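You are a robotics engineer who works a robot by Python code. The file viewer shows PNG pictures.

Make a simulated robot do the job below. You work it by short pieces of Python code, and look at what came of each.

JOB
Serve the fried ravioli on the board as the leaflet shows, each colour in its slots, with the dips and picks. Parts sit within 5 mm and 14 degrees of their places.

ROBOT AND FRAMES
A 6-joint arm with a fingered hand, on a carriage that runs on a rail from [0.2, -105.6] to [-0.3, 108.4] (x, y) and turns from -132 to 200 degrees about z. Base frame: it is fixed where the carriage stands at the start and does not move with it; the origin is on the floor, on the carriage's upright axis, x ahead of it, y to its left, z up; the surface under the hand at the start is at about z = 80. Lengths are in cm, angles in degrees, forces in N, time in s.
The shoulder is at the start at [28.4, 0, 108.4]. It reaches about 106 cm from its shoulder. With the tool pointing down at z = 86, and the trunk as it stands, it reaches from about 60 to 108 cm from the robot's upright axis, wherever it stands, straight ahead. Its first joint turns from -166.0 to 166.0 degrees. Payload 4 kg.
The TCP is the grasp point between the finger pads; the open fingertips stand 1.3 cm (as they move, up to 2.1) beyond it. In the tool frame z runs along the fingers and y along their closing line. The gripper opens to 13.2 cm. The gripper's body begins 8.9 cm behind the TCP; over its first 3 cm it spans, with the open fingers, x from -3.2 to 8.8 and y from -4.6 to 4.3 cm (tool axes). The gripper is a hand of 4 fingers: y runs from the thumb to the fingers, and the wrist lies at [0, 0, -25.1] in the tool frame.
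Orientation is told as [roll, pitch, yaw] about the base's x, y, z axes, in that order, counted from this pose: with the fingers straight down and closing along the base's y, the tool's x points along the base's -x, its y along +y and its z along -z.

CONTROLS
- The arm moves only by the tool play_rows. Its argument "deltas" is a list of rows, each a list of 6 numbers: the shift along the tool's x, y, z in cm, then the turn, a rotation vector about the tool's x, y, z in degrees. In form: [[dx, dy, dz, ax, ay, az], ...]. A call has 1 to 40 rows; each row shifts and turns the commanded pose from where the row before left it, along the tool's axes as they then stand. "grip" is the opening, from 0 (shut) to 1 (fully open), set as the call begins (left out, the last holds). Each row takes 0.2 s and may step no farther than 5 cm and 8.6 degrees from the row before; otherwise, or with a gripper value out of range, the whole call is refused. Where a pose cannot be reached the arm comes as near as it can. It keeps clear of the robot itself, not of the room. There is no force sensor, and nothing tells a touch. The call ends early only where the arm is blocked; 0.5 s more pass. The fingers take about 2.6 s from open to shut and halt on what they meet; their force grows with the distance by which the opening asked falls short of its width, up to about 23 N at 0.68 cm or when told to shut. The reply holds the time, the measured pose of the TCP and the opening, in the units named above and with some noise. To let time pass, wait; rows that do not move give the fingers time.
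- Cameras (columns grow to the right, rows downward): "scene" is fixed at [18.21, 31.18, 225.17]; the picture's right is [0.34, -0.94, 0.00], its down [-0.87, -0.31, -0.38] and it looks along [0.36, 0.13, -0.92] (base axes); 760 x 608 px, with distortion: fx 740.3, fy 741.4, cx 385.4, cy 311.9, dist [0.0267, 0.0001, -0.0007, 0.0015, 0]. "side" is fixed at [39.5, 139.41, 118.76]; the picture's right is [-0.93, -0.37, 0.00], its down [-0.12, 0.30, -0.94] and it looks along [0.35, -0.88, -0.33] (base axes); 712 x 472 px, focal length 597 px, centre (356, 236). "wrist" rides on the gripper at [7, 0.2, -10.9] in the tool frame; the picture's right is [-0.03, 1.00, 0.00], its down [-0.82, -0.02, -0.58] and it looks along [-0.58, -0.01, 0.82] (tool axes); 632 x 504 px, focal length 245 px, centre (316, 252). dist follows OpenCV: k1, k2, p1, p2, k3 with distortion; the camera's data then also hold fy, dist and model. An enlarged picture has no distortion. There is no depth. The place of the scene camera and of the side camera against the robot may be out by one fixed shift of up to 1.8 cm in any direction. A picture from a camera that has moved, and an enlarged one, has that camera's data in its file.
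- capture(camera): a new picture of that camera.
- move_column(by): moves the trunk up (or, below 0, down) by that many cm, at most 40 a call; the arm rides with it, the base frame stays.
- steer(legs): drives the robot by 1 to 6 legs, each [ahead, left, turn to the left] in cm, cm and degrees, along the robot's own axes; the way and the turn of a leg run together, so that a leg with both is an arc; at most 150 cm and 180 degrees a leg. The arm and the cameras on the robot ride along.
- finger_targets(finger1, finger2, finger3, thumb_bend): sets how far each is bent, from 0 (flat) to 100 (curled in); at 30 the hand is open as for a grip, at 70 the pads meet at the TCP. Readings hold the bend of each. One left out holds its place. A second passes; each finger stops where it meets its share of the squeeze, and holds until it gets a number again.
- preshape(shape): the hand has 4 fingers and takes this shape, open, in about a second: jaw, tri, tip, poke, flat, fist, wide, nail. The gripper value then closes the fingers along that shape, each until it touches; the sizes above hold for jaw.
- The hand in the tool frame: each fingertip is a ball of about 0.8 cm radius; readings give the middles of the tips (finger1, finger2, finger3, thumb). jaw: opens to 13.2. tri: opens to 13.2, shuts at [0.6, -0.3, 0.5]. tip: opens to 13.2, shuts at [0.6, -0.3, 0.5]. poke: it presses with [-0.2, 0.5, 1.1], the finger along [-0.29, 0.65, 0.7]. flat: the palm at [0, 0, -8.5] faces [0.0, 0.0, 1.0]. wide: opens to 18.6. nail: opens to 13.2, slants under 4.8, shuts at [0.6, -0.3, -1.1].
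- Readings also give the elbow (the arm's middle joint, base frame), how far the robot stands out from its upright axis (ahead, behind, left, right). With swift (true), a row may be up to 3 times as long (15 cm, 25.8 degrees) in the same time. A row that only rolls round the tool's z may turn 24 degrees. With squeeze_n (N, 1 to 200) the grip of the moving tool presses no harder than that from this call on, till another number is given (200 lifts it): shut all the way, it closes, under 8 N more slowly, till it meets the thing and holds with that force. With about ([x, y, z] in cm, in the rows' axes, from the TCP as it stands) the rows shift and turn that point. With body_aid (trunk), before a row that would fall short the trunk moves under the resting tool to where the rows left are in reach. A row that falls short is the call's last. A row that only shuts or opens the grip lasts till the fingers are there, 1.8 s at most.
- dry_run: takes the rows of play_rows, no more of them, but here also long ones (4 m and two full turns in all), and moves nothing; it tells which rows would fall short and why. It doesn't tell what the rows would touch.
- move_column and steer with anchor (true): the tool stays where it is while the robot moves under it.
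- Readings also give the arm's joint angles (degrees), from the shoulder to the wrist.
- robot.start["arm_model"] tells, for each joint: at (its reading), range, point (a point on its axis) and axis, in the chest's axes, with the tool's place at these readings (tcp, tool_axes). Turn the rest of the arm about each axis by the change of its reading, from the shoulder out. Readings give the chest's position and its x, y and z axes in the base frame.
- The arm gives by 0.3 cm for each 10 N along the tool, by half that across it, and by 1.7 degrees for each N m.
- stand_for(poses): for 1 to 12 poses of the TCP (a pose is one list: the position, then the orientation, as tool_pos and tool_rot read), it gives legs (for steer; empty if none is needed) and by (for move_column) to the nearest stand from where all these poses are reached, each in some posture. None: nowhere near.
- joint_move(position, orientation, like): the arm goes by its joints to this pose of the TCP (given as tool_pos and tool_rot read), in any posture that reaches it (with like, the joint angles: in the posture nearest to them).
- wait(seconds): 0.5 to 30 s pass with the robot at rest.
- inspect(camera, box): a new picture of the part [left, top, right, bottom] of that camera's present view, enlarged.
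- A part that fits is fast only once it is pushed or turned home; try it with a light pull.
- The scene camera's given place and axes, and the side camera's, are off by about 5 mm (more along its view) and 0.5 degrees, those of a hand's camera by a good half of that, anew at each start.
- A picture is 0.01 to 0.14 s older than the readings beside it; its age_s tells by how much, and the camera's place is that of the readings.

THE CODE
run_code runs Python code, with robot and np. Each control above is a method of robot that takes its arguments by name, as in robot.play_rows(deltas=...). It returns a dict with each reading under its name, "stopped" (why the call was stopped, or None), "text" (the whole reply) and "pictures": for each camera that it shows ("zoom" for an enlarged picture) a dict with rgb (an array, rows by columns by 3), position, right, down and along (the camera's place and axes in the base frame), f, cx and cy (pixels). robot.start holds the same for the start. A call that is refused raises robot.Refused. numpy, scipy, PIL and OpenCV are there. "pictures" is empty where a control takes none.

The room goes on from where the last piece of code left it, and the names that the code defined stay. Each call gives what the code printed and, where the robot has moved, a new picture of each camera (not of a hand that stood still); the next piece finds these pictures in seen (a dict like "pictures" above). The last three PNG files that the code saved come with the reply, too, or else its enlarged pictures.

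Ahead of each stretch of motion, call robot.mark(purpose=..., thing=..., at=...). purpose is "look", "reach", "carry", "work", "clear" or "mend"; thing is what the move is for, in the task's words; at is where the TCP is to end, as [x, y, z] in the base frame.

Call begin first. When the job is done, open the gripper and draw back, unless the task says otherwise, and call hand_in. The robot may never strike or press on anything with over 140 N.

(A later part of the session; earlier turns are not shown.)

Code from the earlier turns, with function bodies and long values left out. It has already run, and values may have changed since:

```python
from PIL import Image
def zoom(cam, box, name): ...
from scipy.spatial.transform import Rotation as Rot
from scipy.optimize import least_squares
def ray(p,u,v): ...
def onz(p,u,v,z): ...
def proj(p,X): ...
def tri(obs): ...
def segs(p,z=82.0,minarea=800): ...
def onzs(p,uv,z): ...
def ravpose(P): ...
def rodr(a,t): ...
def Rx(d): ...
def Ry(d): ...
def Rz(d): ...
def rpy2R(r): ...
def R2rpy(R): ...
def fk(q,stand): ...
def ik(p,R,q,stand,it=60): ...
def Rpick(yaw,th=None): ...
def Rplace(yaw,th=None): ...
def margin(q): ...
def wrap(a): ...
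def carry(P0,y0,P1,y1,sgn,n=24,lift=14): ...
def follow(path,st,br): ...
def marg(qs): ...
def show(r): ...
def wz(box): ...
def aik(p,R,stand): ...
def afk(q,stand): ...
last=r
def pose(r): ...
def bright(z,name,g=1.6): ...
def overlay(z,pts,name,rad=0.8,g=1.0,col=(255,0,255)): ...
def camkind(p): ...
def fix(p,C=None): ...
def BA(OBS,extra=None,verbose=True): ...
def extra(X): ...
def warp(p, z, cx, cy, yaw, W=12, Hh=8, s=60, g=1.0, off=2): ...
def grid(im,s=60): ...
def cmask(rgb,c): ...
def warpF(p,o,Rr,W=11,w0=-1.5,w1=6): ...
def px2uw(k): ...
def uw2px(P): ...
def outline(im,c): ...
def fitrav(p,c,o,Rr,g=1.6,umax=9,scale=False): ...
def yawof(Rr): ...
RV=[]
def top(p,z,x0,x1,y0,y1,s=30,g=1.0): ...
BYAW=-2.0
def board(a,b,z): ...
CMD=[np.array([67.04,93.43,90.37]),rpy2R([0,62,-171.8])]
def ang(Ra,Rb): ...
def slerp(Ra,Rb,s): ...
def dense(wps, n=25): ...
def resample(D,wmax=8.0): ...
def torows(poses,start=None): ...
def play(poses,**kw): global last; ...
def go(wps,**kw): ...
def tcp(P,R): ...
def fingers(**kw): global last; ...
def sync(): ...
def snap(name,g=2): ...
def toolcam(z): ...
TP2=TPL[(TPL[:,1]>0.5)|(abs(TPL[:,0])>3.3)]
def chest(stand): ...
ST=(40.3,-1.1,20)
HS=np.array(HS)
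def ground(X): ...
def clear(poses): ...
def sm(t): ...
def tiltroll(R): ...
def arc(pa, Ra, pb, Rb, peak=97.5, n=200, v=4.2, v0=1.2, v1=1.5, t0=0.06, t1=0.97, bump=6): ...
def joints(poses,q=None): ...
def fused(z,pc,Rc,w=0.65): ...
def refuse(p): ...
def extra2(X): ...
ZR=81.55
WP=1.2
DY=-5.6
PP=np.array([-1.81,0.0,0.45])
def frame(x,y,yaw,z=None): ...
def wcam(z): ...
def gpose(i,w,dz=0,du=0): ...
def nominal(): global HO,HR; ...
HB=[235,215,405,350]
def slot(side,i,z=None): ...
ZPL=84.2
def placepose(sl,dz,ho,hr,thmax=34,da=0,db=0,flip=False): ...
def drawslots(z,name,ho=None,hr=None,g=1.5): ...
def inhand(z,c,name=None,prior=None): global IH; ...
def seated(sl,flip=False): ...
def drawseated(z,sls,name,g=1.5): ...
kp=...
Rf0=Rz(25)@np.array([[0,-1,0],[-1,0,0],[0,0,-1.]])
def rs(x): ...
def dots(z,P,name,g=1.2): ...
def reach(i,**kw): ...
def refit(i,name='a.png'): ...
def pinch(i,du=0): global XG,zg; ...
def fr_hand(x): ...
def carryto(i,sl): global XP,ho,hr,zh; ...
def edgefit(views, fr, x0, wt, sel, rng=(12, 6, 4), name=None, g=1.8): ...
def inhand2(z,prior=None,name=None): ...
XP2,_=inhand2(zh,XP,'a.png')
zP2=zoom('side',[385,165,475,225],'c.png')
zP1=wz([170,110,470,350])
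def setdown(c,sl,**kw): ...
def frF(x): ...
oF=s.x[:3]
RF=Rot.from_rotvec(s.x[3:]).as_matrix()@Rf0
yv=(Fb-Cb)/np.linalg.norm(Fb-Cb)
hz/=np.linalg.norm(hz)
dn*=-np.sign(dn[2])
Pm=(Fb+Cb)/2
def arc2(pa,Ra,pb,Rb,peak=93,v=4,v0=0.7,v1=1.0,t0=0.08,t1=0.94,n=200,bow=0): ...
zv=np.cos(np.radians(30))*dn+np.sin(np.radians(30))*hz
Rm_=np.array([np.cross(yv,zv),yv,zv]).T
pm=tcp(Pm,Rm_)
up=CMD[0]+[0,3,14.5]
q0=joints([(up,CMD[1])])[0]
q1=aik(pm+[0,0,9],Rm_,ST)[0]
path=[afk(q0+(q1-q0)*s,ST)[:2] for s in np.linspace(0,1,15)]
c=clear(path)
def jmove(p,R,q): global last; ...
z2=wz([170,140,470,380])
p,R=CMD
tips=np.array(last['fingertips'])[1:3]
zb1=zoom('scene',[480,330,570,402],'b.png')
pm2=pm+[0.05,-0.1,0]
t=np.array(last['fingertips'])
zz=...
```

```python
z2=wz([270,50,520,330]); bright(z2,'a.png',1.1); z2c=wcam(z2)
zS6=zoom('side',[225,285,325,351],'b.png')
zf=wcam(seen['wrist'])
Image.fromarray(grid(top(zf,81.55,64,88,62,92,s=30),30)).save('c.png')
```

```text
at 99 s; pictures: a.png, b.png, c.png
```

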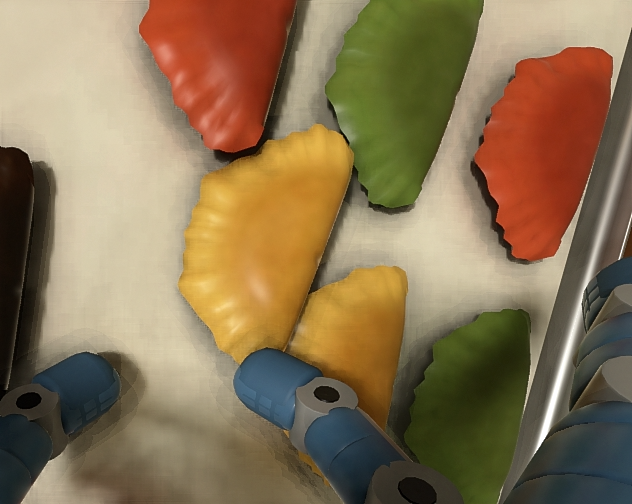

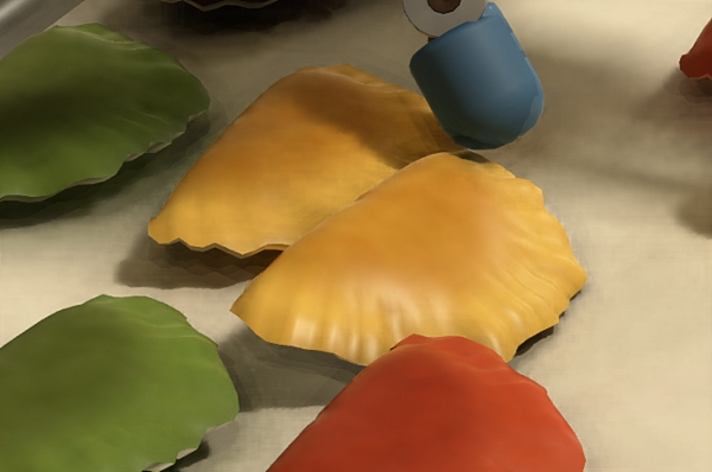

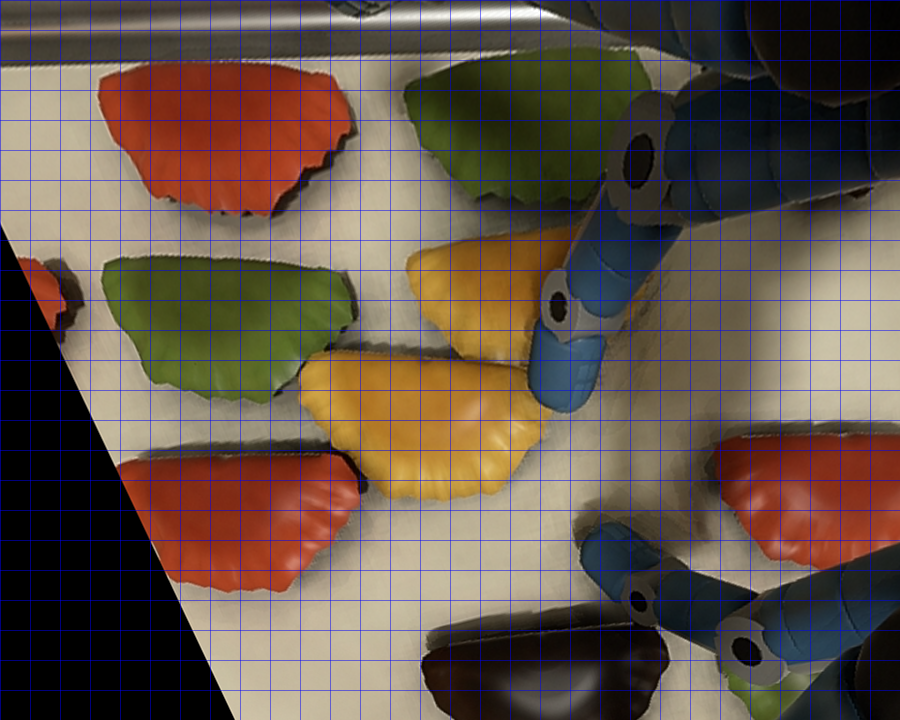

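```python
obs={'tM':[(z2c,315,125),(fix(zS6),262,343)],'fM':[(z2c,353,152),(fix(zS6),231,311)],'c1':[(z2c,203,178),(fix(zS6),520,347)],'c2':[(z2c,180,287),(fix(zS6),586,277)],'notch':[(z2c,320,264),(fix(zS6),360,197)]}
for k,o_ in obs.items(): print(k,tri(o_))
kp['notch']=(0,0.05,-0.4)
def rs2(x):
    RR=Rot.from_rotvec(x[3:]).as_matrix()@Rf0
    return np.concatenate([proj(z,x[:3]+RR@np.array(kp[k]))[0]-[u,v] for k,o_ in obs.items() for z,u,v in o_])
s=least_squares(rs2,[76,78,82,0,0,-.4],loss='soft_l1',f_scale=3); print(s.fun.round(0)); oF=s.x[:3]; RF=Rot.from_rotvec(s.x[3:]).as_matrix()@Rf0; print(oF,RF)
for k in kp: print(k,oF+RF@np.array(kp[k]))
dots(z2,(oF+TP2@RF[:,:2].T)[::8],'a.png',1.0); dots(zS6,(oF+TP2@RF[:,:2].T)[::8],'b.png')
```

```text
tM (array([74.67, 81.87, 81.87]), [0.18, 0.18])
fM (array([75.86, 81.28, 82.11]), [0.06, 0.06])
c1 (array([71.36, 79.12, 81.18]), [0.13, 0.13])
c2 (array([71.73, 75.56, 80.76]), [0.07, 0.07])
notch (array([75.5 , 77.31, 82.6 ]), [0.13, 0.13])
[ -0.   1.  25.  -1.   0.   1.  -1. -11.  -1.  -1. -15.   6.  -4.   1.   1. -11.  -2.  -3. -17.   6.]
[75.8  77.48 82.07] [[-0.06 -0.97  0.24]
 [-1.    0.08  0.04]
 [-0.06 -0.24 -0.97]]
fP [75.35 73.61 81.79]
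c2 [71.66 75.49 80.95]
c1 [71.45 79.25 81.07]
tM [74.46 81.69 81.93]
fM [75.86 81.2  82.26]
notch [75.65 77.46 82.45]
at 99 s; pictures: a.png, b.png
```

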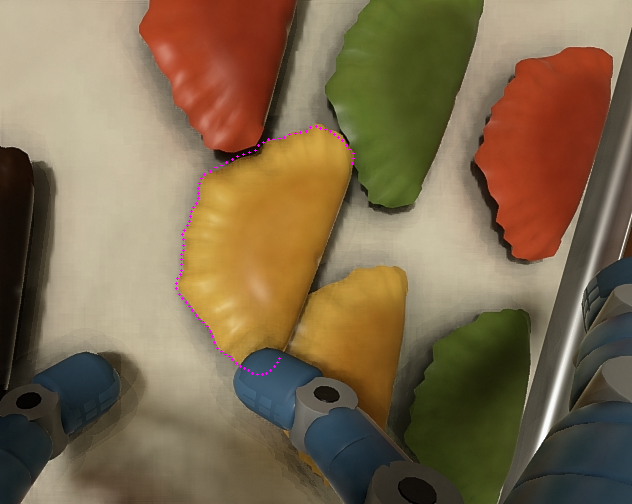

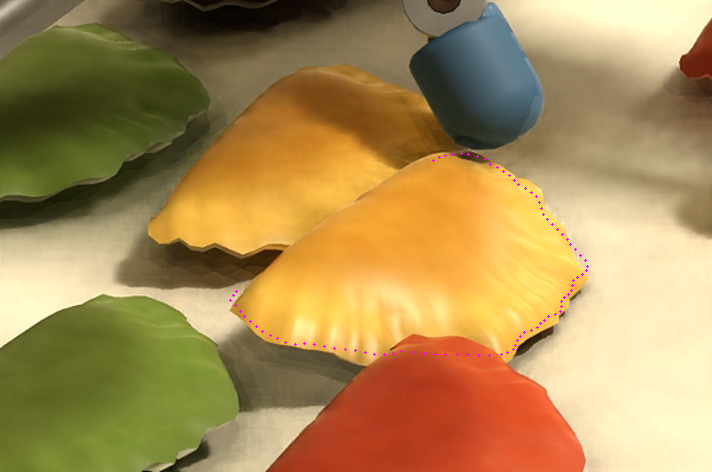

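```python
Fb=oF+RF@np.array([-1.15,-0.85,0]); Fb[2]=82.3; Cb=oF+RF@np.array([-1.55,4.55+0.8,0]); Cb[2]=81.66; print(Fb,Cb)
yv=(Fb-Cb)/np.linalg.norm(Fb-Cb); hz=np.cross([0,0,1.],yv); hz/=np.linalg.norm(hz); dn=np.cross(hz,yv); dn*=-np.sign(dn[2])
zv=np.cos(np.radians(30))*dn+np.sin(np.radians(30))*hz; Rm2=np.array([np.cross(yv,zv),yv,zv]).T; pm=tcp((Fb+Cb)/2,Rm2)
robot.mark(purpose="mend",thing="fallen yellow ravioli",at=pm.tolist())
fingers(finger2=56,finger3=56)
go([(CMD[0]+[0,0,1.8],CMD[1],1.0),(pm+[0,0,2.4],Rm2,1.8)])
fingers(finger2=53.8,finger3=53.8)
go([(pm,Rm2,0.7)],squeeze_n=5)
fingers(finger2=60,finger3=60)
zz=wz([200,170,440,360]); bright(zz,'a.png',1.1)
```

```text
[76.69 78.56 82.3 ] [70.72 79.44 81.66]
bend [2.0, 57.0, 56.0, 0.0] tips [[-1.78, 2.94, 0.57], [-1.83, -3.15, 0.52]] None
t 101.7 rows 6 pos [73.74 80.34 85.54] err [-0.02 -0.   -0.13] [-0.12 -0.01 -0.23] stop None q [-28.3, 71.5, 0.0, 79.7, 74.8, 21.4, -35.7]
bend [2.0, 53.0, 53.0, 0.0] tips [[-1.74, 3.41, 0.44], [-1.89, -3.52, 0.47]] None
t 103.8 rows 4 pos [73.88 80.42 83.25] err [ 0.12  0.08 -0.02] [-0.03 -0.11 -0.08] stop None q [-28.3, 74.2, 0.0, 77.8, 77.0, 21.3, -38.2]
bend [2.0, 58.0, 58.0, 0.0] tips [[-1.79, 2.79, 0.51], [-1.83, -2.8, 0.5]] None
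at 105 s; pictures: scene, wrist, side, a.png
```

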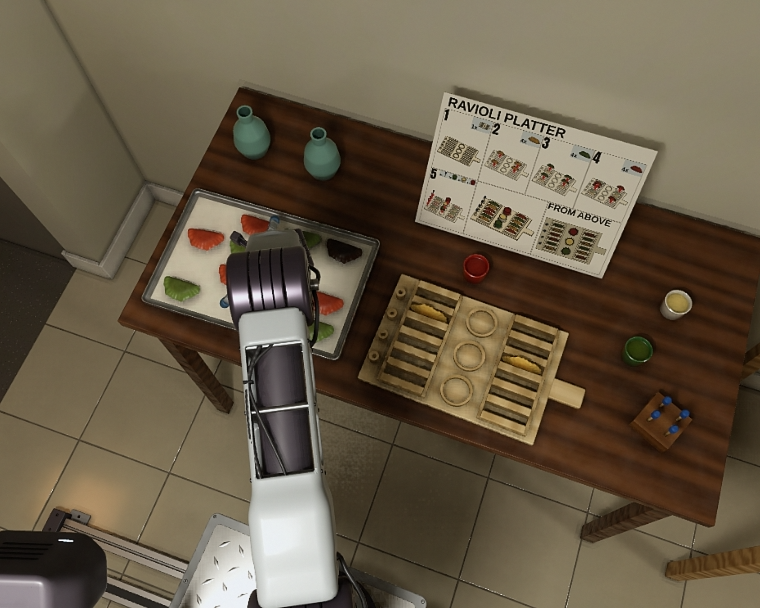

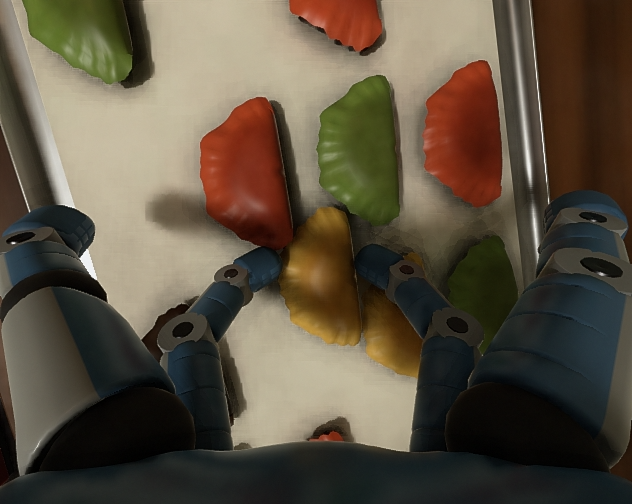

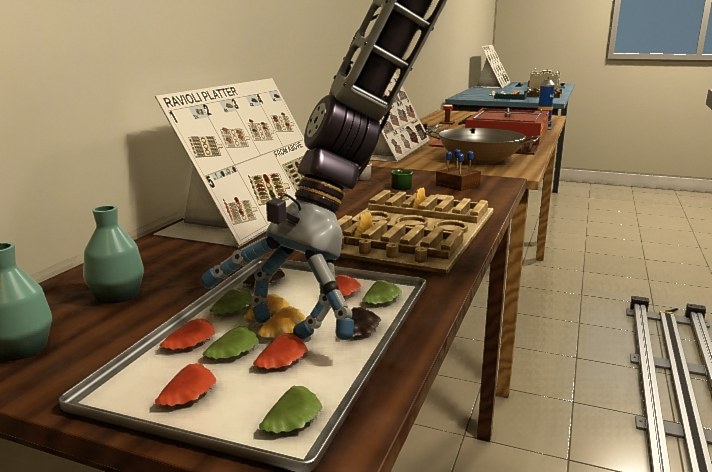

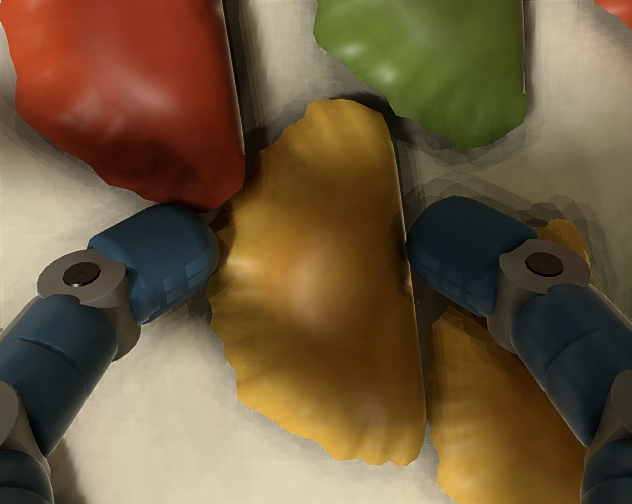

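```python
pe=pm+[-1.7,-3.2,0.03]
robot.mark(purpose="mend",thing="fallen yellow ravioli",at=pe.tolist())
go([(pm+[-0.7,-0.9,0.03],Rm2,0.4),(pe,Rm2,0.5)]); print(last['fingertips'][1:3])
zz=wz([200,170,440,360]); bright(zz,'a.png',1.1)
zS6=zoom('side',[235,280,335,346],'b.png')
```

```text
t 107.3 rows 8 pos [72.02 77.17 83.24] err [-0.04  0.03 -0.06] [-0.03 -0.11 -0.18] stop None q [-26.4, 71.9, 0.0, 84.8, 87.5, 21.5, -51.3]
[[-1.8, 2.36, 0.52], [-1.75, -2.51, 0.59]]
at 107 s; pictures: scene, wrist, side, a.png, b.png
```

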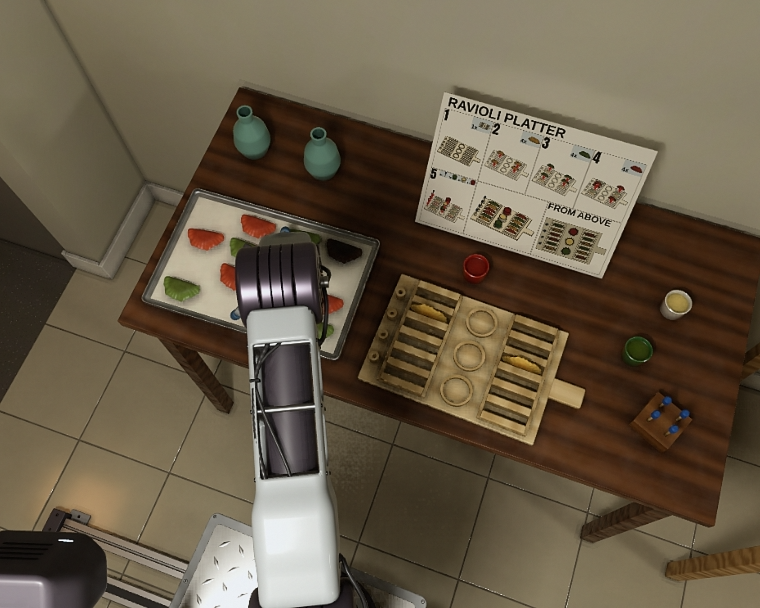

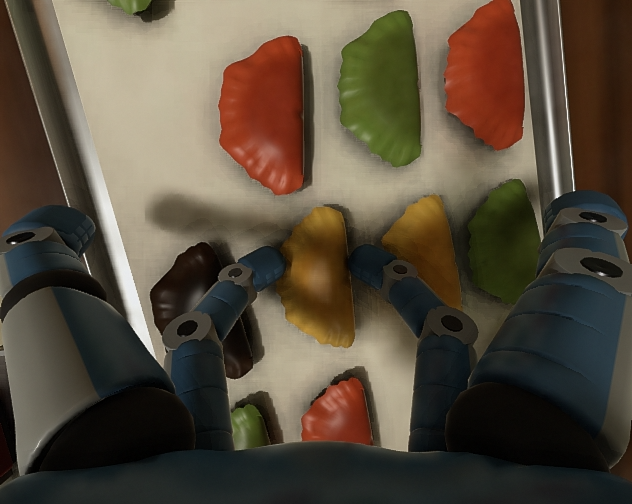

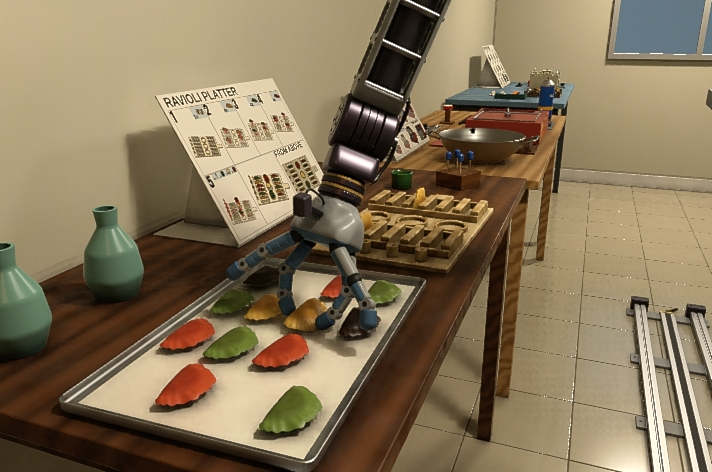

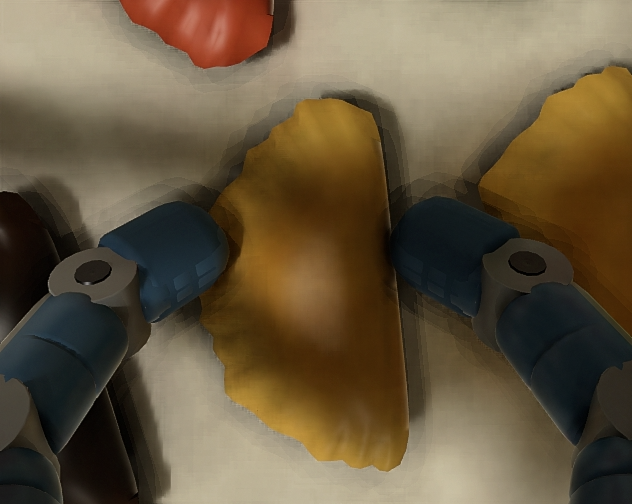

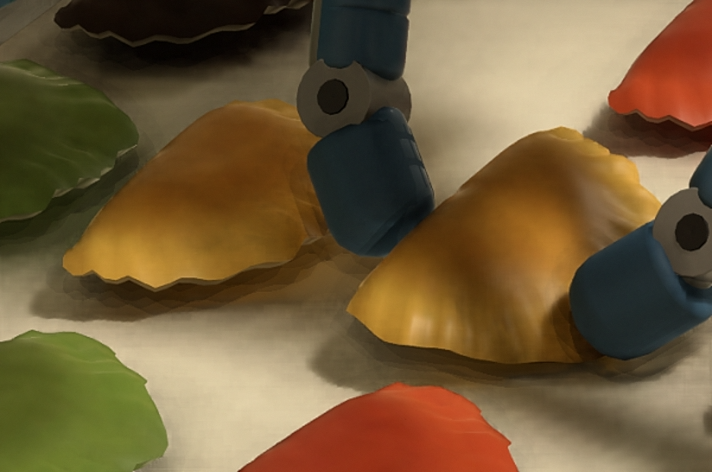

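```python
robot.mark(purpose="clear",thing="fallen yellow ravioli",at=(CMD[0]+[0,0,8]).tolist())
fingers(finger2=54.5,finger3=54.5)
go([(CMD[0]+[0,0,2],CMD[1],0.8),(CMD[0]+[-2,-0.5,7.5],CMD[1],2.5)])
fingers(finger2=44.6,finger3=44.6)
z2=wz([255,190,435,334]); bright(z2,'a.png',1.1); z2c=wcam(z2)
zS6=zoom('side',[235,280,335,346],'b.png')
```

```text
bend [2.0, 55.0, 55.0, 0.0] tips [[-1.81, 3.29, 0.48], [-1.86, -3.32, 0.63]] None
t 110.1 rows 5 pos [70.18 76.93 90.97] err [0.12 0.29 0.17] [-0.14 -0.27 -0.28] stop None q [-26.8, 61.6, 0.0, 94.3, 85.8, 21.3, -49.1]
bend [2.0, 47.0, 47.0, 0.0] tips [[-1.84, 4.56, 0.49], [-1.81, -4.54, 0.58]] None
at 111 s; pictures: scene, wrist, side, a.png, b.png
```

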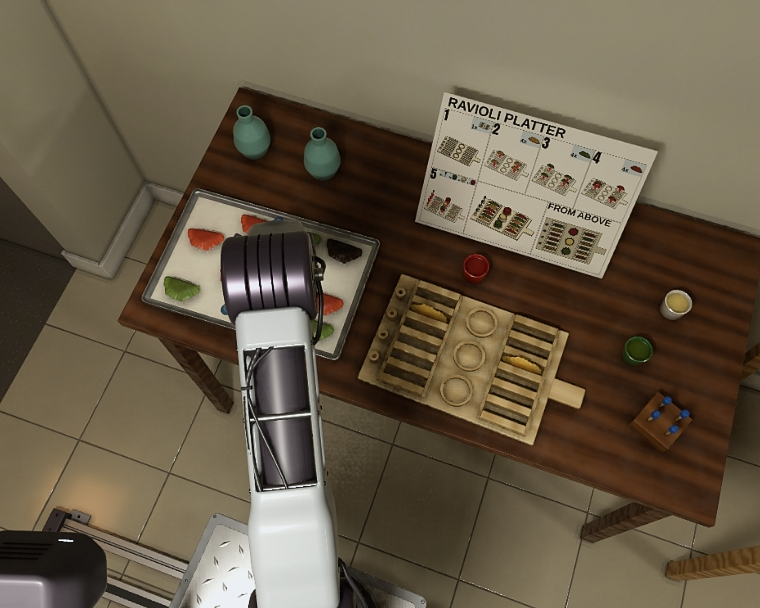

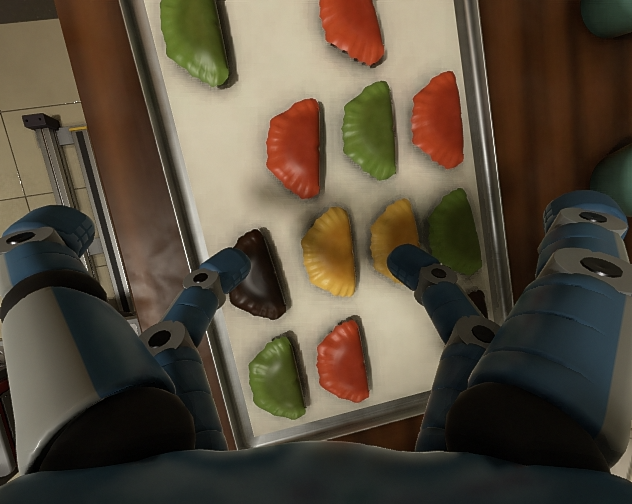

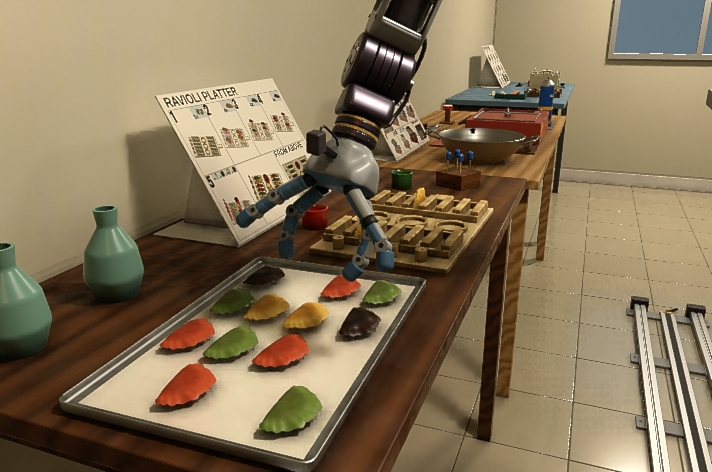

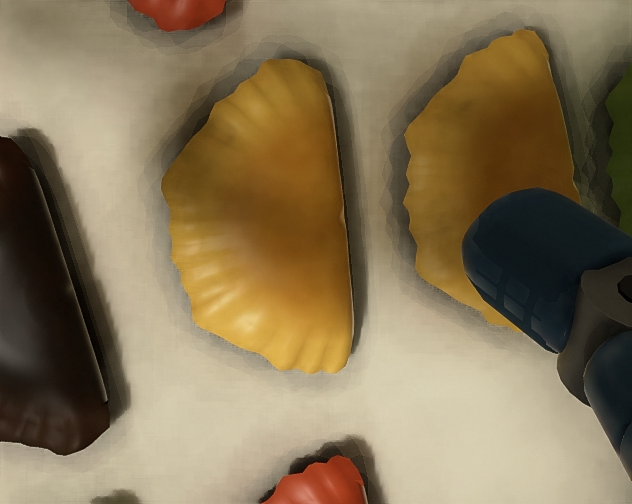

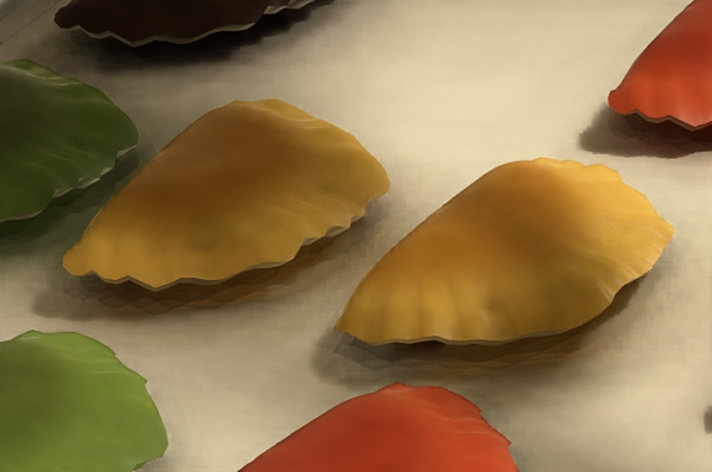

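```python
FL=False
def frame(x,y,yaw,z=None):
    M=np.array([[0,-1,0],[-1,0,0],[0,0,-1.]]) if FL else np.array([[0,-1,0],[1,0,0],[0,0,1.]])
    return np.array([x,y,ZR if z is None else z]),Rz(yaw)@M
def yawof(Rr): return np.degrees(np.arctan2(-Rr[1,1],-Rr[0,1]))
def setflip(f):
    global FL,DY; FL=f; DY=5.6 if f else -5.6; nominal()
def placepose(sl,dz,ho,hr,thmax=37,da=0,db=0):
    n=hr[:,2]; yv=np.array([0,1.,0]); yv=yv-n*(yv@n); yv/=np.linalg.norm(yv)
    if np.cross(-n,yv)@hr[:,1]<0: yv=-yv
    T=np.array([-n,yv,np.cross(-n,yv)]).T; R=Rz(BYAW)@T.T; th=tiltroll(R)[1]
    if th>thmax: R=Rz(BYAW)@Ry((th-thmax)*np.sign(R[0,2]))@T.T
    S=slot(*sl)+Rz(BYAW)@np.array([da,db,0])
    p=S-R@(ho+hr[:,1]*0.8+hr[:,0]*0.05); p[2]=ZPL+dz-(R@PP)[2]
    return p,R
setflip(True)
o,Rr,inf=fitrav(z2c,'yellow',*frame(74.0,74.3,-3)); print(o,yawof(Rr),inf['med']); RV[7][1:]=[o[0],o[1],yawof(Rr)]
pa,Ra=gpose(7,5.0,5.5); q0=np.array(last['joint angles']); q1=aik(pa,Ra,ST)[1]
path=[afk(q0+(q1-q0)*s,ST)[:2] for s in np.linspace(0,1,15)]; c=clear(path); print(q0,q1,c.round(1))
if c.min()>1.5 and inf['med']<0.06:
    robot.mark(purpose="reach",thing="yellow ravioli",at=gpose(7,WP)[0].tolist())
    jmove(pa,Ra,q1)
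    go([gpose(7,4.0,2.2)+(1.8,),gpose(7,3.6,0.9)+(1.0,)])
    refit(7)
```

```text
[74.02 74.53 81.55] -2.8866474797236363 0.01472637118879847
[-26.8  61.7   0.   94.2  85.6  21.3 -48.9] [-46.4   72.88   0.   104.12  43.64 -61.81  87.7 ] [ 5.6  3.7  2.1  0.7 -0.5 -1.4 -2.1 -2.4 -2.5 -2.2 -1.6 -0.7  0.4  1.9  3.6]
at 111 s; pictures: none, as the robot has not moved
```

```python
def jcheck(q0,q1): return clear([afk(q0+(q1-q0)*s,ST)[:2] for s in np.linspace(0,1,15)])
pa,Ra=gpose(7,6.0,11); q1=aik(pa,Ra,ST)[1]; up=CMD[0]+[-1,0,5]; q0=joints([(up,CMD[1])])[0]; c=jcheck(q0,q1); print(c.round(1)); assert c.min()>2
robot.mark(purpose="reach",thing="yellow ravioli",at=gpose(7,WP)[0].tolist())
go([(up,CMD[1],3)])
jmove(pa,Ra,q1)
go([gpose(7,4.0,2.4)+(3,),gpose(7,3.6,0.9)+(1.2,)])
refit(7)
```

```text
[10.5  8.7  7.2  5.8  4.7  3.9  3.3  2.9  2.9  3.2  3.8  4.8  6.   7.4  9.1]
t 112.4 rows 2 pos [69.09 76.84 95.96] err [0.03 0.2  0.16] [-0.03 -0.19 -0.23] stop None q [-27.3, 55.1, 0.0, 98.8, 80.9, 21.3, -43.4]
t 115.9 pos [68.49 74.86 94.39] err [ 0.07  0.01 -0.08] [0.21 0.21 0.24] None [-47.6, 65.2, 0.0, 110.6, 44.7, -60.9, 87.0]
t 117.3 rows 5 pos [70.86 74.86 84.39] err [0.05 0.13 0.02] [0.04 0.1  0.08] stop None q [-45.6, 79.0, 0.0, 97.6, 42.5, -61.4, 87.5]
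refit [73.73 74.62 81.55] -4.0 0.025 was [74.02 74.53 -2.89]
at 117 s; pictures: scene, wrist, side, a.png
```

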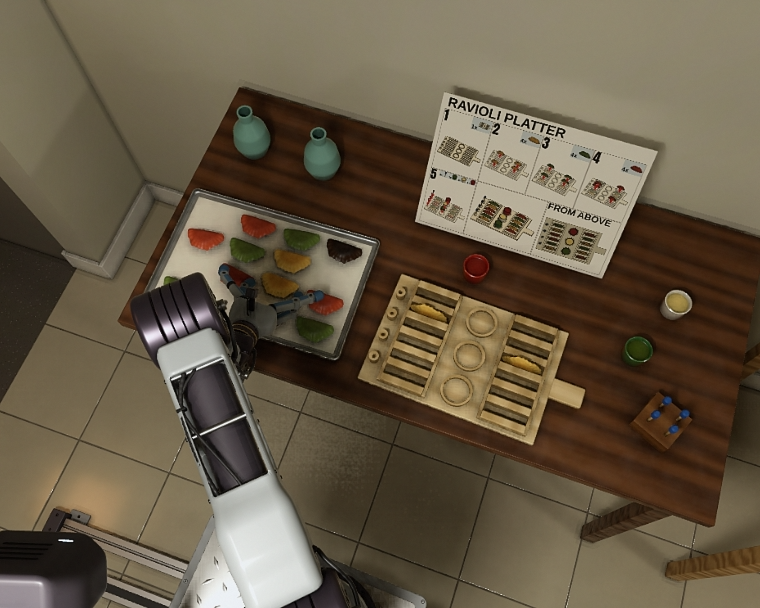

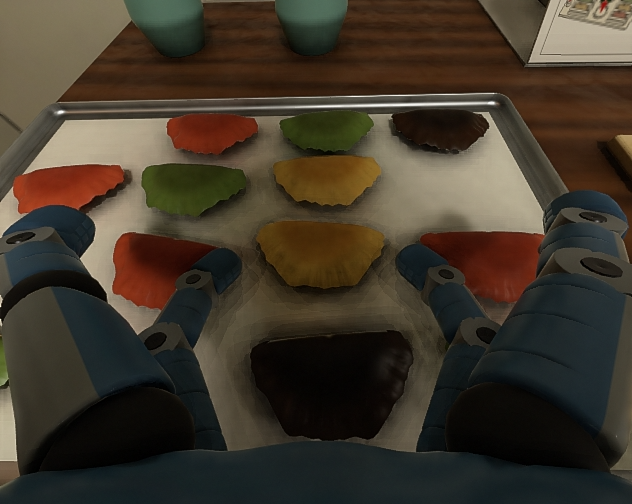

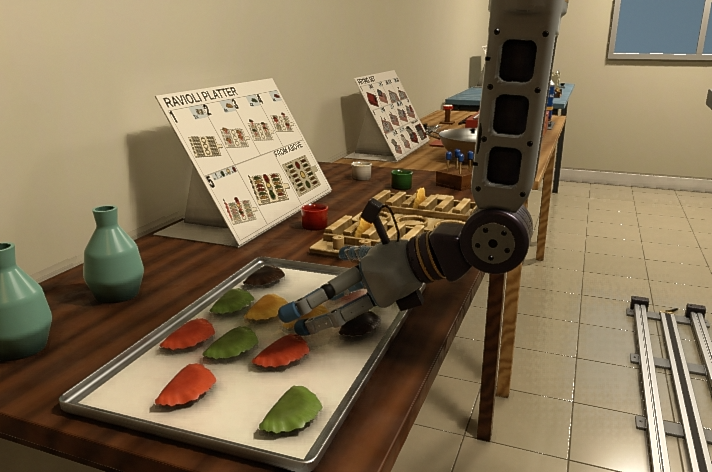

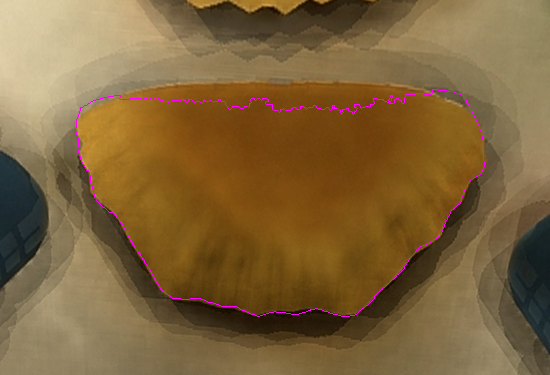

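```python
RV[7][1:]=[73.87,74.58,-3.3]
def pinch(i,du=0):
    go([gpose(i,2.7,0.05,du)+(0.7,),gpose(i,WP,0,du)+(0.55,)])
    r=fingers(finger2=52,finger3=52); t=np.array(r['fingertips'])
    global zg,XG; zg=wz(HB); XG,med=inhand2(zg,np.array([-0.1,-0.05,-0.03 if FL else 0.03,0,0,0]),'b.png')
    return abs(t[1,1]-t[2,1]-9.2)<0.4 and abs(XG[1])<0.3 and abs(XG[5])<3
ok=pinch(7); print(ok)
XP=np.array([XG[0],XG[1]-0.08,0.02,8,0,XG[5]]); ho,hr=fr_hand(XP)
pb,Rb=placepose(('R',5),10,ho,hr); print(tiltroll(Rb),Rb@hr)
up=CMD[0]+[0,-1,13]; q0=joints([(up,CMD[1])])[0]; q1=aik(pb,Rb,ST)[0]; print(q0,q1,jcheck(q0,q1).round(1))
for s in np.linspace(0,1,7): p,R=afk(q0+(q1-q0)*s,ST)[:2]; print(p,R@hr[:,0],R@hr[:,1])
```

```text
t 118.6 rows 5 pos [73.01 74.63 83.44] err [-0.05 -0.03 -0.03] [ 0.09  0.   -0.02] stop None q [-43.9, 80.7, 0.0, 93.5, 42.1, -59.6, 85.8]
bend [2.0, 47.0, 47.0, 0.0] tips [[-1.77, 4.52, 0.54], [-1.8, -4.6, 0.5]] None
inhand [-0.1  -0.05  0.05 -3.37 -0.08  0.66] med 0.82
True
(np.float64(177.17634260977965), np.float64(33.9577167252051), np.float64(9.455402832061353e-15)) [[-0.03  0.   -1.  ]
 [-0.99  0.11  0.03]
 [ 0.11  0.99  0.  ]]
[-42.62  63.54   0.   107.37  42.59 -57.12  83.16] [14.72 69.77  0.   68.04 -7.45 75.58 81.03] [11.1  8.5  6.2  4.4  2.9  1.8  0.3 -2.8 -2.7 -2.2 -1.3  0.1  2.   4.3  6.8]
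[73.06 73.66 96.47] [-0.07 -1.   -0.  ] [-0.99  0.07 -0.14]
[77.09 70.08 90.97] [-0.04 -1.   -0.02] [-0.99  0.04  0.15]
[79.09 64.33 87.34] [-0.02 -1.   -0.02] [-0.91  0.01  0.41]
[79.02 56.09 85.61] [ 0.01 -1.   -0.01] [-0.77 -0.01  0.64]
[76.78 45.61 85.91] [ 0.02 -1.    0.01] [-0.56  0.    0.83]
[72.37 33.69 88.5 ] [ 0.   -1.    0.06] [-0.3   0.05  0.95]
[66.05 21.63 93.56] [-0.03 -0.99  0.11] [0.   0.11 0.99]
at 120 s; pictures: scene, wrist, side, b.png
```

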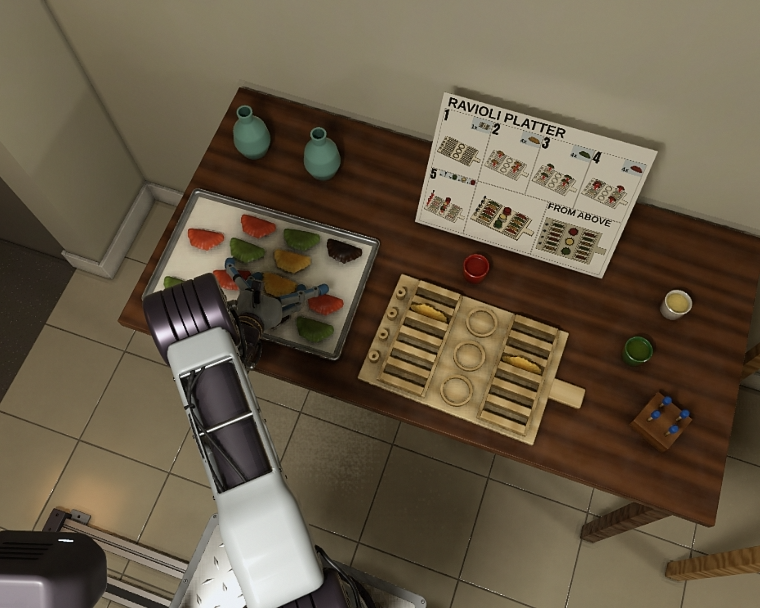

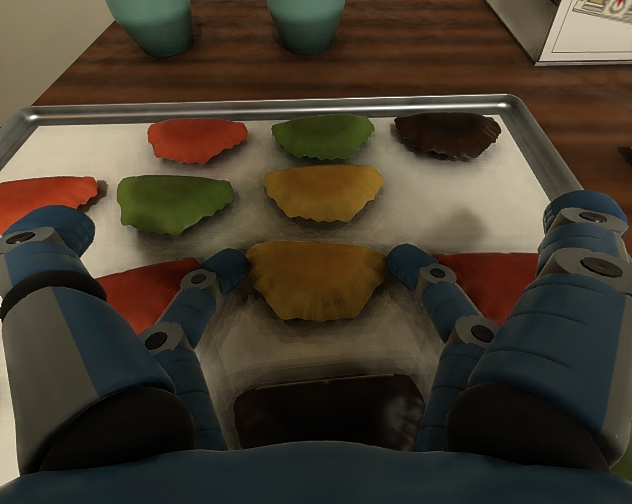

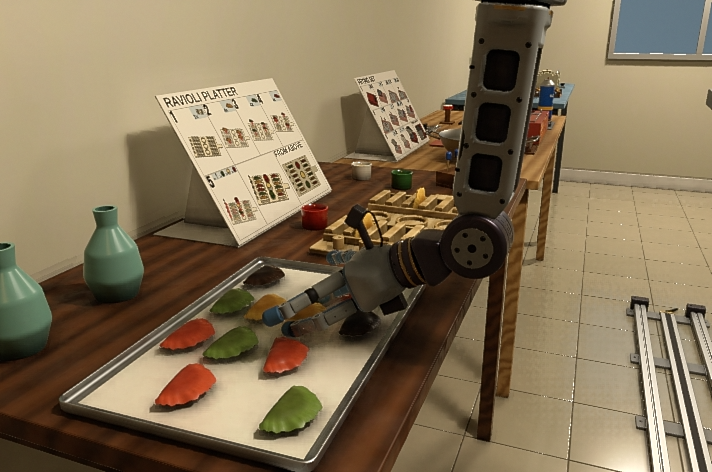

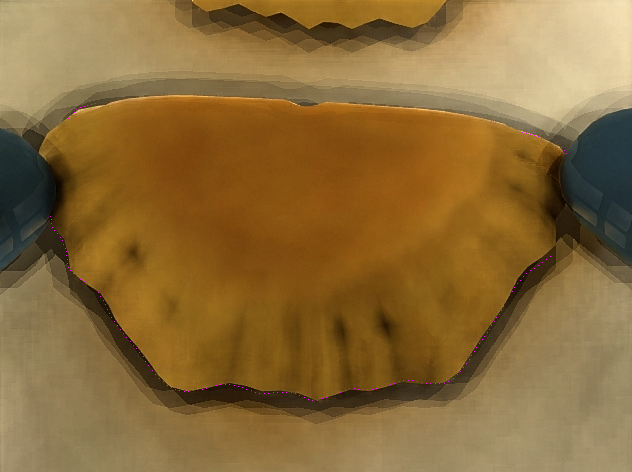

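```python
up=CMD[0]+[0,-0.5,8]; q0=joints([(up,CMD[1])])[0]
pb,Rb=placepose(('R',5),2.0,ho,hr)
Rmid=slerp(CMD[1],Rb,0.62); pmid=tcp(np.array([72,47,99.]),Rmid); q1=aik(pmid,Rmid,ST)[0]; c=jcheck(q0,q1); print(q0,q1,c.round(1))
Pm_=pmid+Rmid@PP; Pb=pb+Rb@PP; D_=[]
for t in np.linspace(0,1,100):
    s=1-(1-min(1,t/0.92))**1.6; P=Pm_+(Pb-Pm_)*s; P[2]=Pm_[2]+(Pb[2]-Pm_[2])*t**2.5; R=slerp(Rmid,Rb,s); D_.append((P-R@PP,R,min(3,1.0+0.5*np.linalg.norm(P-Pb),1.2+0.5*np.linalg.norm(P-Pm_))))
ps=resample(D_,wmax=6); Q=joints(ps,q1); print(clear(ps).round(1),Q.round()[::3])
p0,R0=placepose(('R',5),0,ho,hr); print((HS[:,:3]@R0.T+p0-np.outer(HS[:,3],[0,0,1])).round(1)[[6,7,12,13,14,15,16]])
```

```text
[-43.05  70.18   0.   102.55  42.27 -58.51  84.57] [-7.52 49.26  0.   96.12  1.28 31.25 96.33] [ 6.1  5.6  5.3  5.2  5.3  5.5  6.   6.6  7.3  7.3  8.3  7.   8.5 10.1 11.9]
[11.9 11.9 11.8 11.5 11.2 10.6  9.8  8.5  6.9  4.5  1.8 -0.1 -1.2] [[-6. 50.  0. 95.  2. 34. 95.]
 [ 2. 53.  0. 89.  1. 48. 88.]
 [ 9. 60.  0. 80. -3. 62. 84.]
 [14. 71.  0. 68. -7. 72. 82.]
 [15. 79.  0. 62. -8. 73. 81.]]
[[68.2 11.1 83.1]
 [69.2 31.9 83.1]
 [73.4 17.8 89.1]
 [69.3 18.  91.9]
 [73.8 24.8 89.1]
 [69.6 25.  91.9]
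 [78.7 20.8 87.2]]
at 120 s; pictures: none, as the robot has not moved
```

```python
robot.mark(purpose="carry",thing="yellow ravioli",at=p0.tolist())
go([(CMD[0]+[0,0,1.0],CMD[1],0.6),(up,CMD[1],2.2)])
t=np.array(last['fingertips']); print(t[1:3]); assert abs(t[1,1]-t[2,1]-9.2)<0.4
jmove(pmid,Rmid,q1)
t=np.array(last['fingertips']); print(t[1:3]); assert abs(t[1,1]-t[2,1]-9.2)<0.4
play(ps); print(last['fingertips'][1:3])
zh=wz(HB); XP2,_=inhand2(zh,XP,'a.png'); ho,hr=fr_hand(XP2)
zP2=zoom('side',[415,165,505,225],'c.png'); drawslots(zP2,'c.png',ho,hr)
zP1=wz([170,110,470,350]); drawslots(zP1,'b.png',ho,hr)
```

```text
t 121.1 rows 5 pos [73.01 74.16 91.5 ] err [-0.05 -0.    0.03] [0.13 0.01 0.07] stop None q [-43.4, 70.0, 0.0, 102.9, 42.1, -58.5, 84.9]
[[-1.77  4.52  0.54]
 [-1.8  -4.6   0.5 ]]
Traceback (most recent call last):
  File "code66", line 5, in <module>
    jmove(pmid,Rmid,q1)
    ~~~~~^^^^^^^^^^^^^^
  File "code55", line 6, in jmove
    r=robot.joint_move(position=p.tolist(),orientation=R2rpy(R).tolist(),like=q.tolist()); last=r; CMD[0],CMD[1]=p.copy(),R.copy()
Refused: it found no way there; nothing moved
at 121 s; pictures: scene, wrist, side
```

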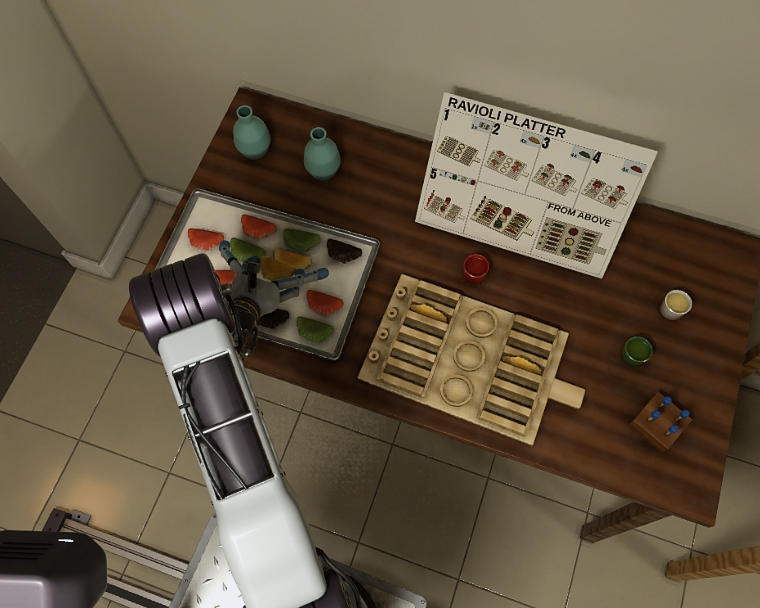

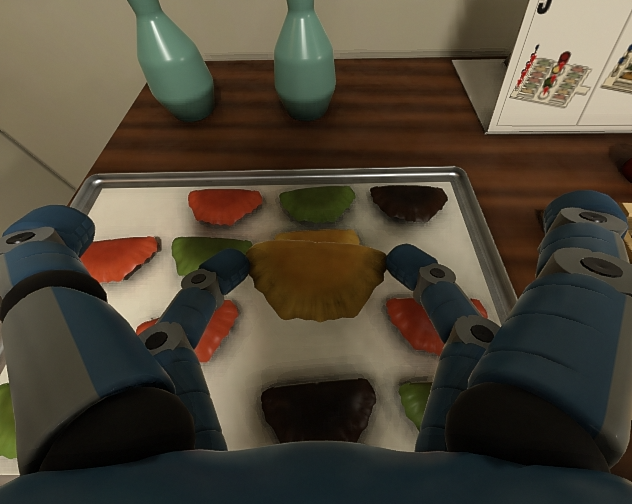

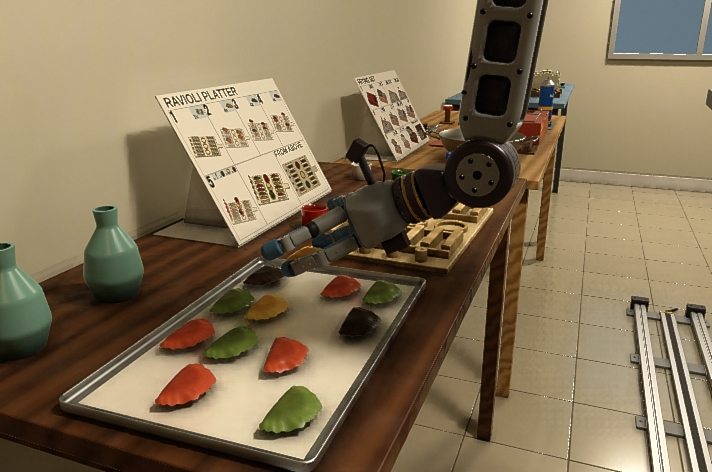

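```python
qa=aik(CMD[0],CMD[1],ST)[1]
Dj=[afk(qa+(q1-qa)*s,ST)[:2]+(min(3,1.5+8*s),) for s in np.linspace(0,1,120)]
for d in D_[1:]:
    P=d[0]+d[1]@PP; Dj.append((d[0],d[1],min(3,1.0+0.5*np.linalg.norm(P-Pb))))
ps=resample(Dj,wmax=6); Q=joints(ps); print(len(ps),clear(ps).min(),Q.round()[:, [4,5,6]].T)
r=robot.dry_run(deltas=torows(ps)); print(r['text'])
```

```text
25 -1.2231277231302329 [[ 39.  35.  31.  28.  24.  20.  16.  13.  10.   7.   5.   3.   2.   2.   2.   1.  -0.  -1.  -3.  -4.  -6.  -7.  -7.  -8.  -8.]
 [-51. -43. -35. -26. -18.  -9.  -1.   6.  12.  18.  23.  28.  33.  38.  43.  48.  53.  58.  62.  66.  70.  72.  73.  73.  73.]
 [ 86.  87.  88.  89.  90.  91.  92.  93.  94.  95.  95.  96.  95.  92.  90.  88.  87.  85.  84.  83.  82.  82.  81.  81.  81.]]
every row is in reach
fingertips at the last pose, as now bent (base frame): [[67.8, 11.3, 85.6], [64.1, 17.2, 86.1], [64.5, 26.3, 86.1], [68.8, 31.6, 85.7]]
at 121 s; pictures: scene, wrist, side
```

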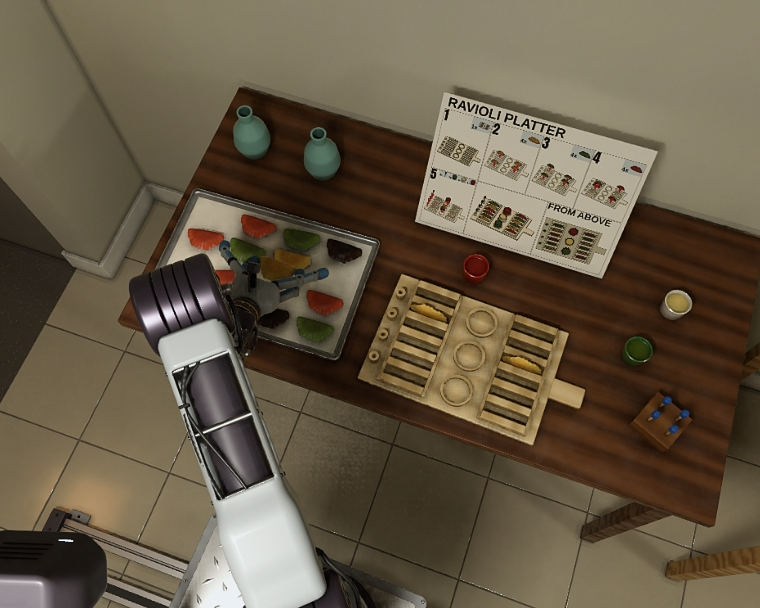

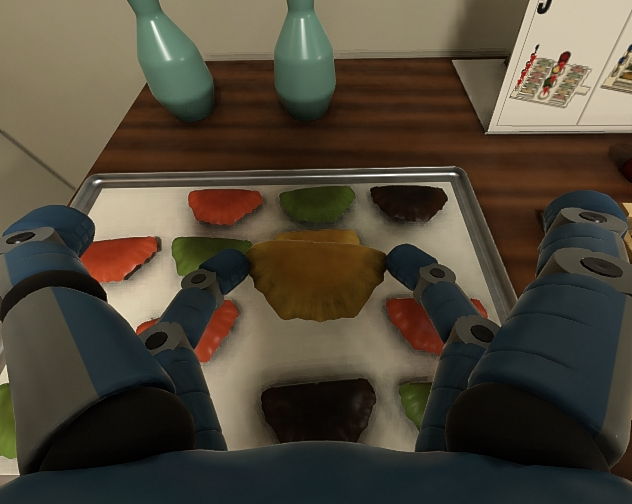

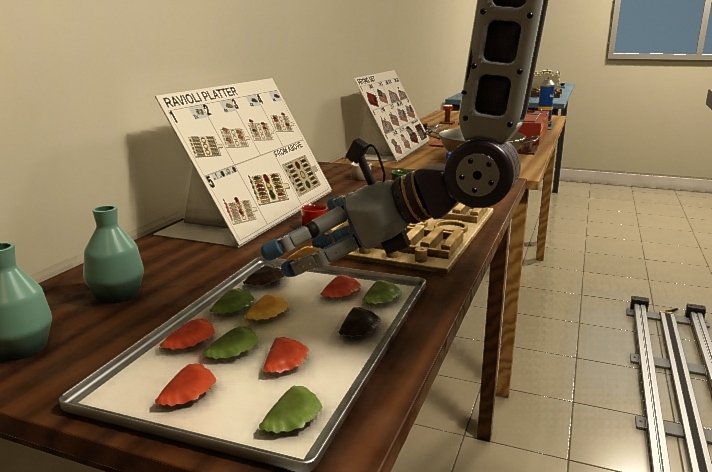

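```python
best=None
for wm in (5.2,5.4,5.6,5.8,6.0,6.3,6.6):
    ps_=resample(Dj,wmax=wm); m=np.abs(joints(ps_)[:,5]).min()
    if best is None or m>best[0]: best=(m,ps_)
ps=best[1]; print(best[0],len(ps),robot.dry_run(deltas=torows(ps))['text'][:40])
robot.mark(purpose="carry",thing="yellow ravioli",at=p0.tolist())
play(ps); print(last['fingertips'][1:3])
zh=wz(HB); XP2,_=inhand2(zh,XP,'a.png'); ho,hr=fr_hand(XP2)
zP2=zoom('side',[415,165,505,225],'c.png'); drawslots(zP2,'c.png',ho,hr)
zP1=wz([170,110,470,350]); drawslots(zP1,'b.png',ho,hr)
```

```text
1.9985988065675997 26 every row is in reach
fingertips at the 
t 126.6 rows 26 pos [65.92 21.48 85.79] err [-0.13 -0.15  0.23] [ 0.08  0.04 -0.03] stop None q [14.4, 78.6, 0.0, 62.1, -7.5, 72.7, 81.4]
[[-1.78, 4.27, 0.48], [-1.8, -4.29, 0.52]]
inhand [-0.07 -0.09  0.02  5.4  -0.21  3.63] med 0.2
at 127 s; pictures: scene, wrist, side, a.png, c.png, b.png
```

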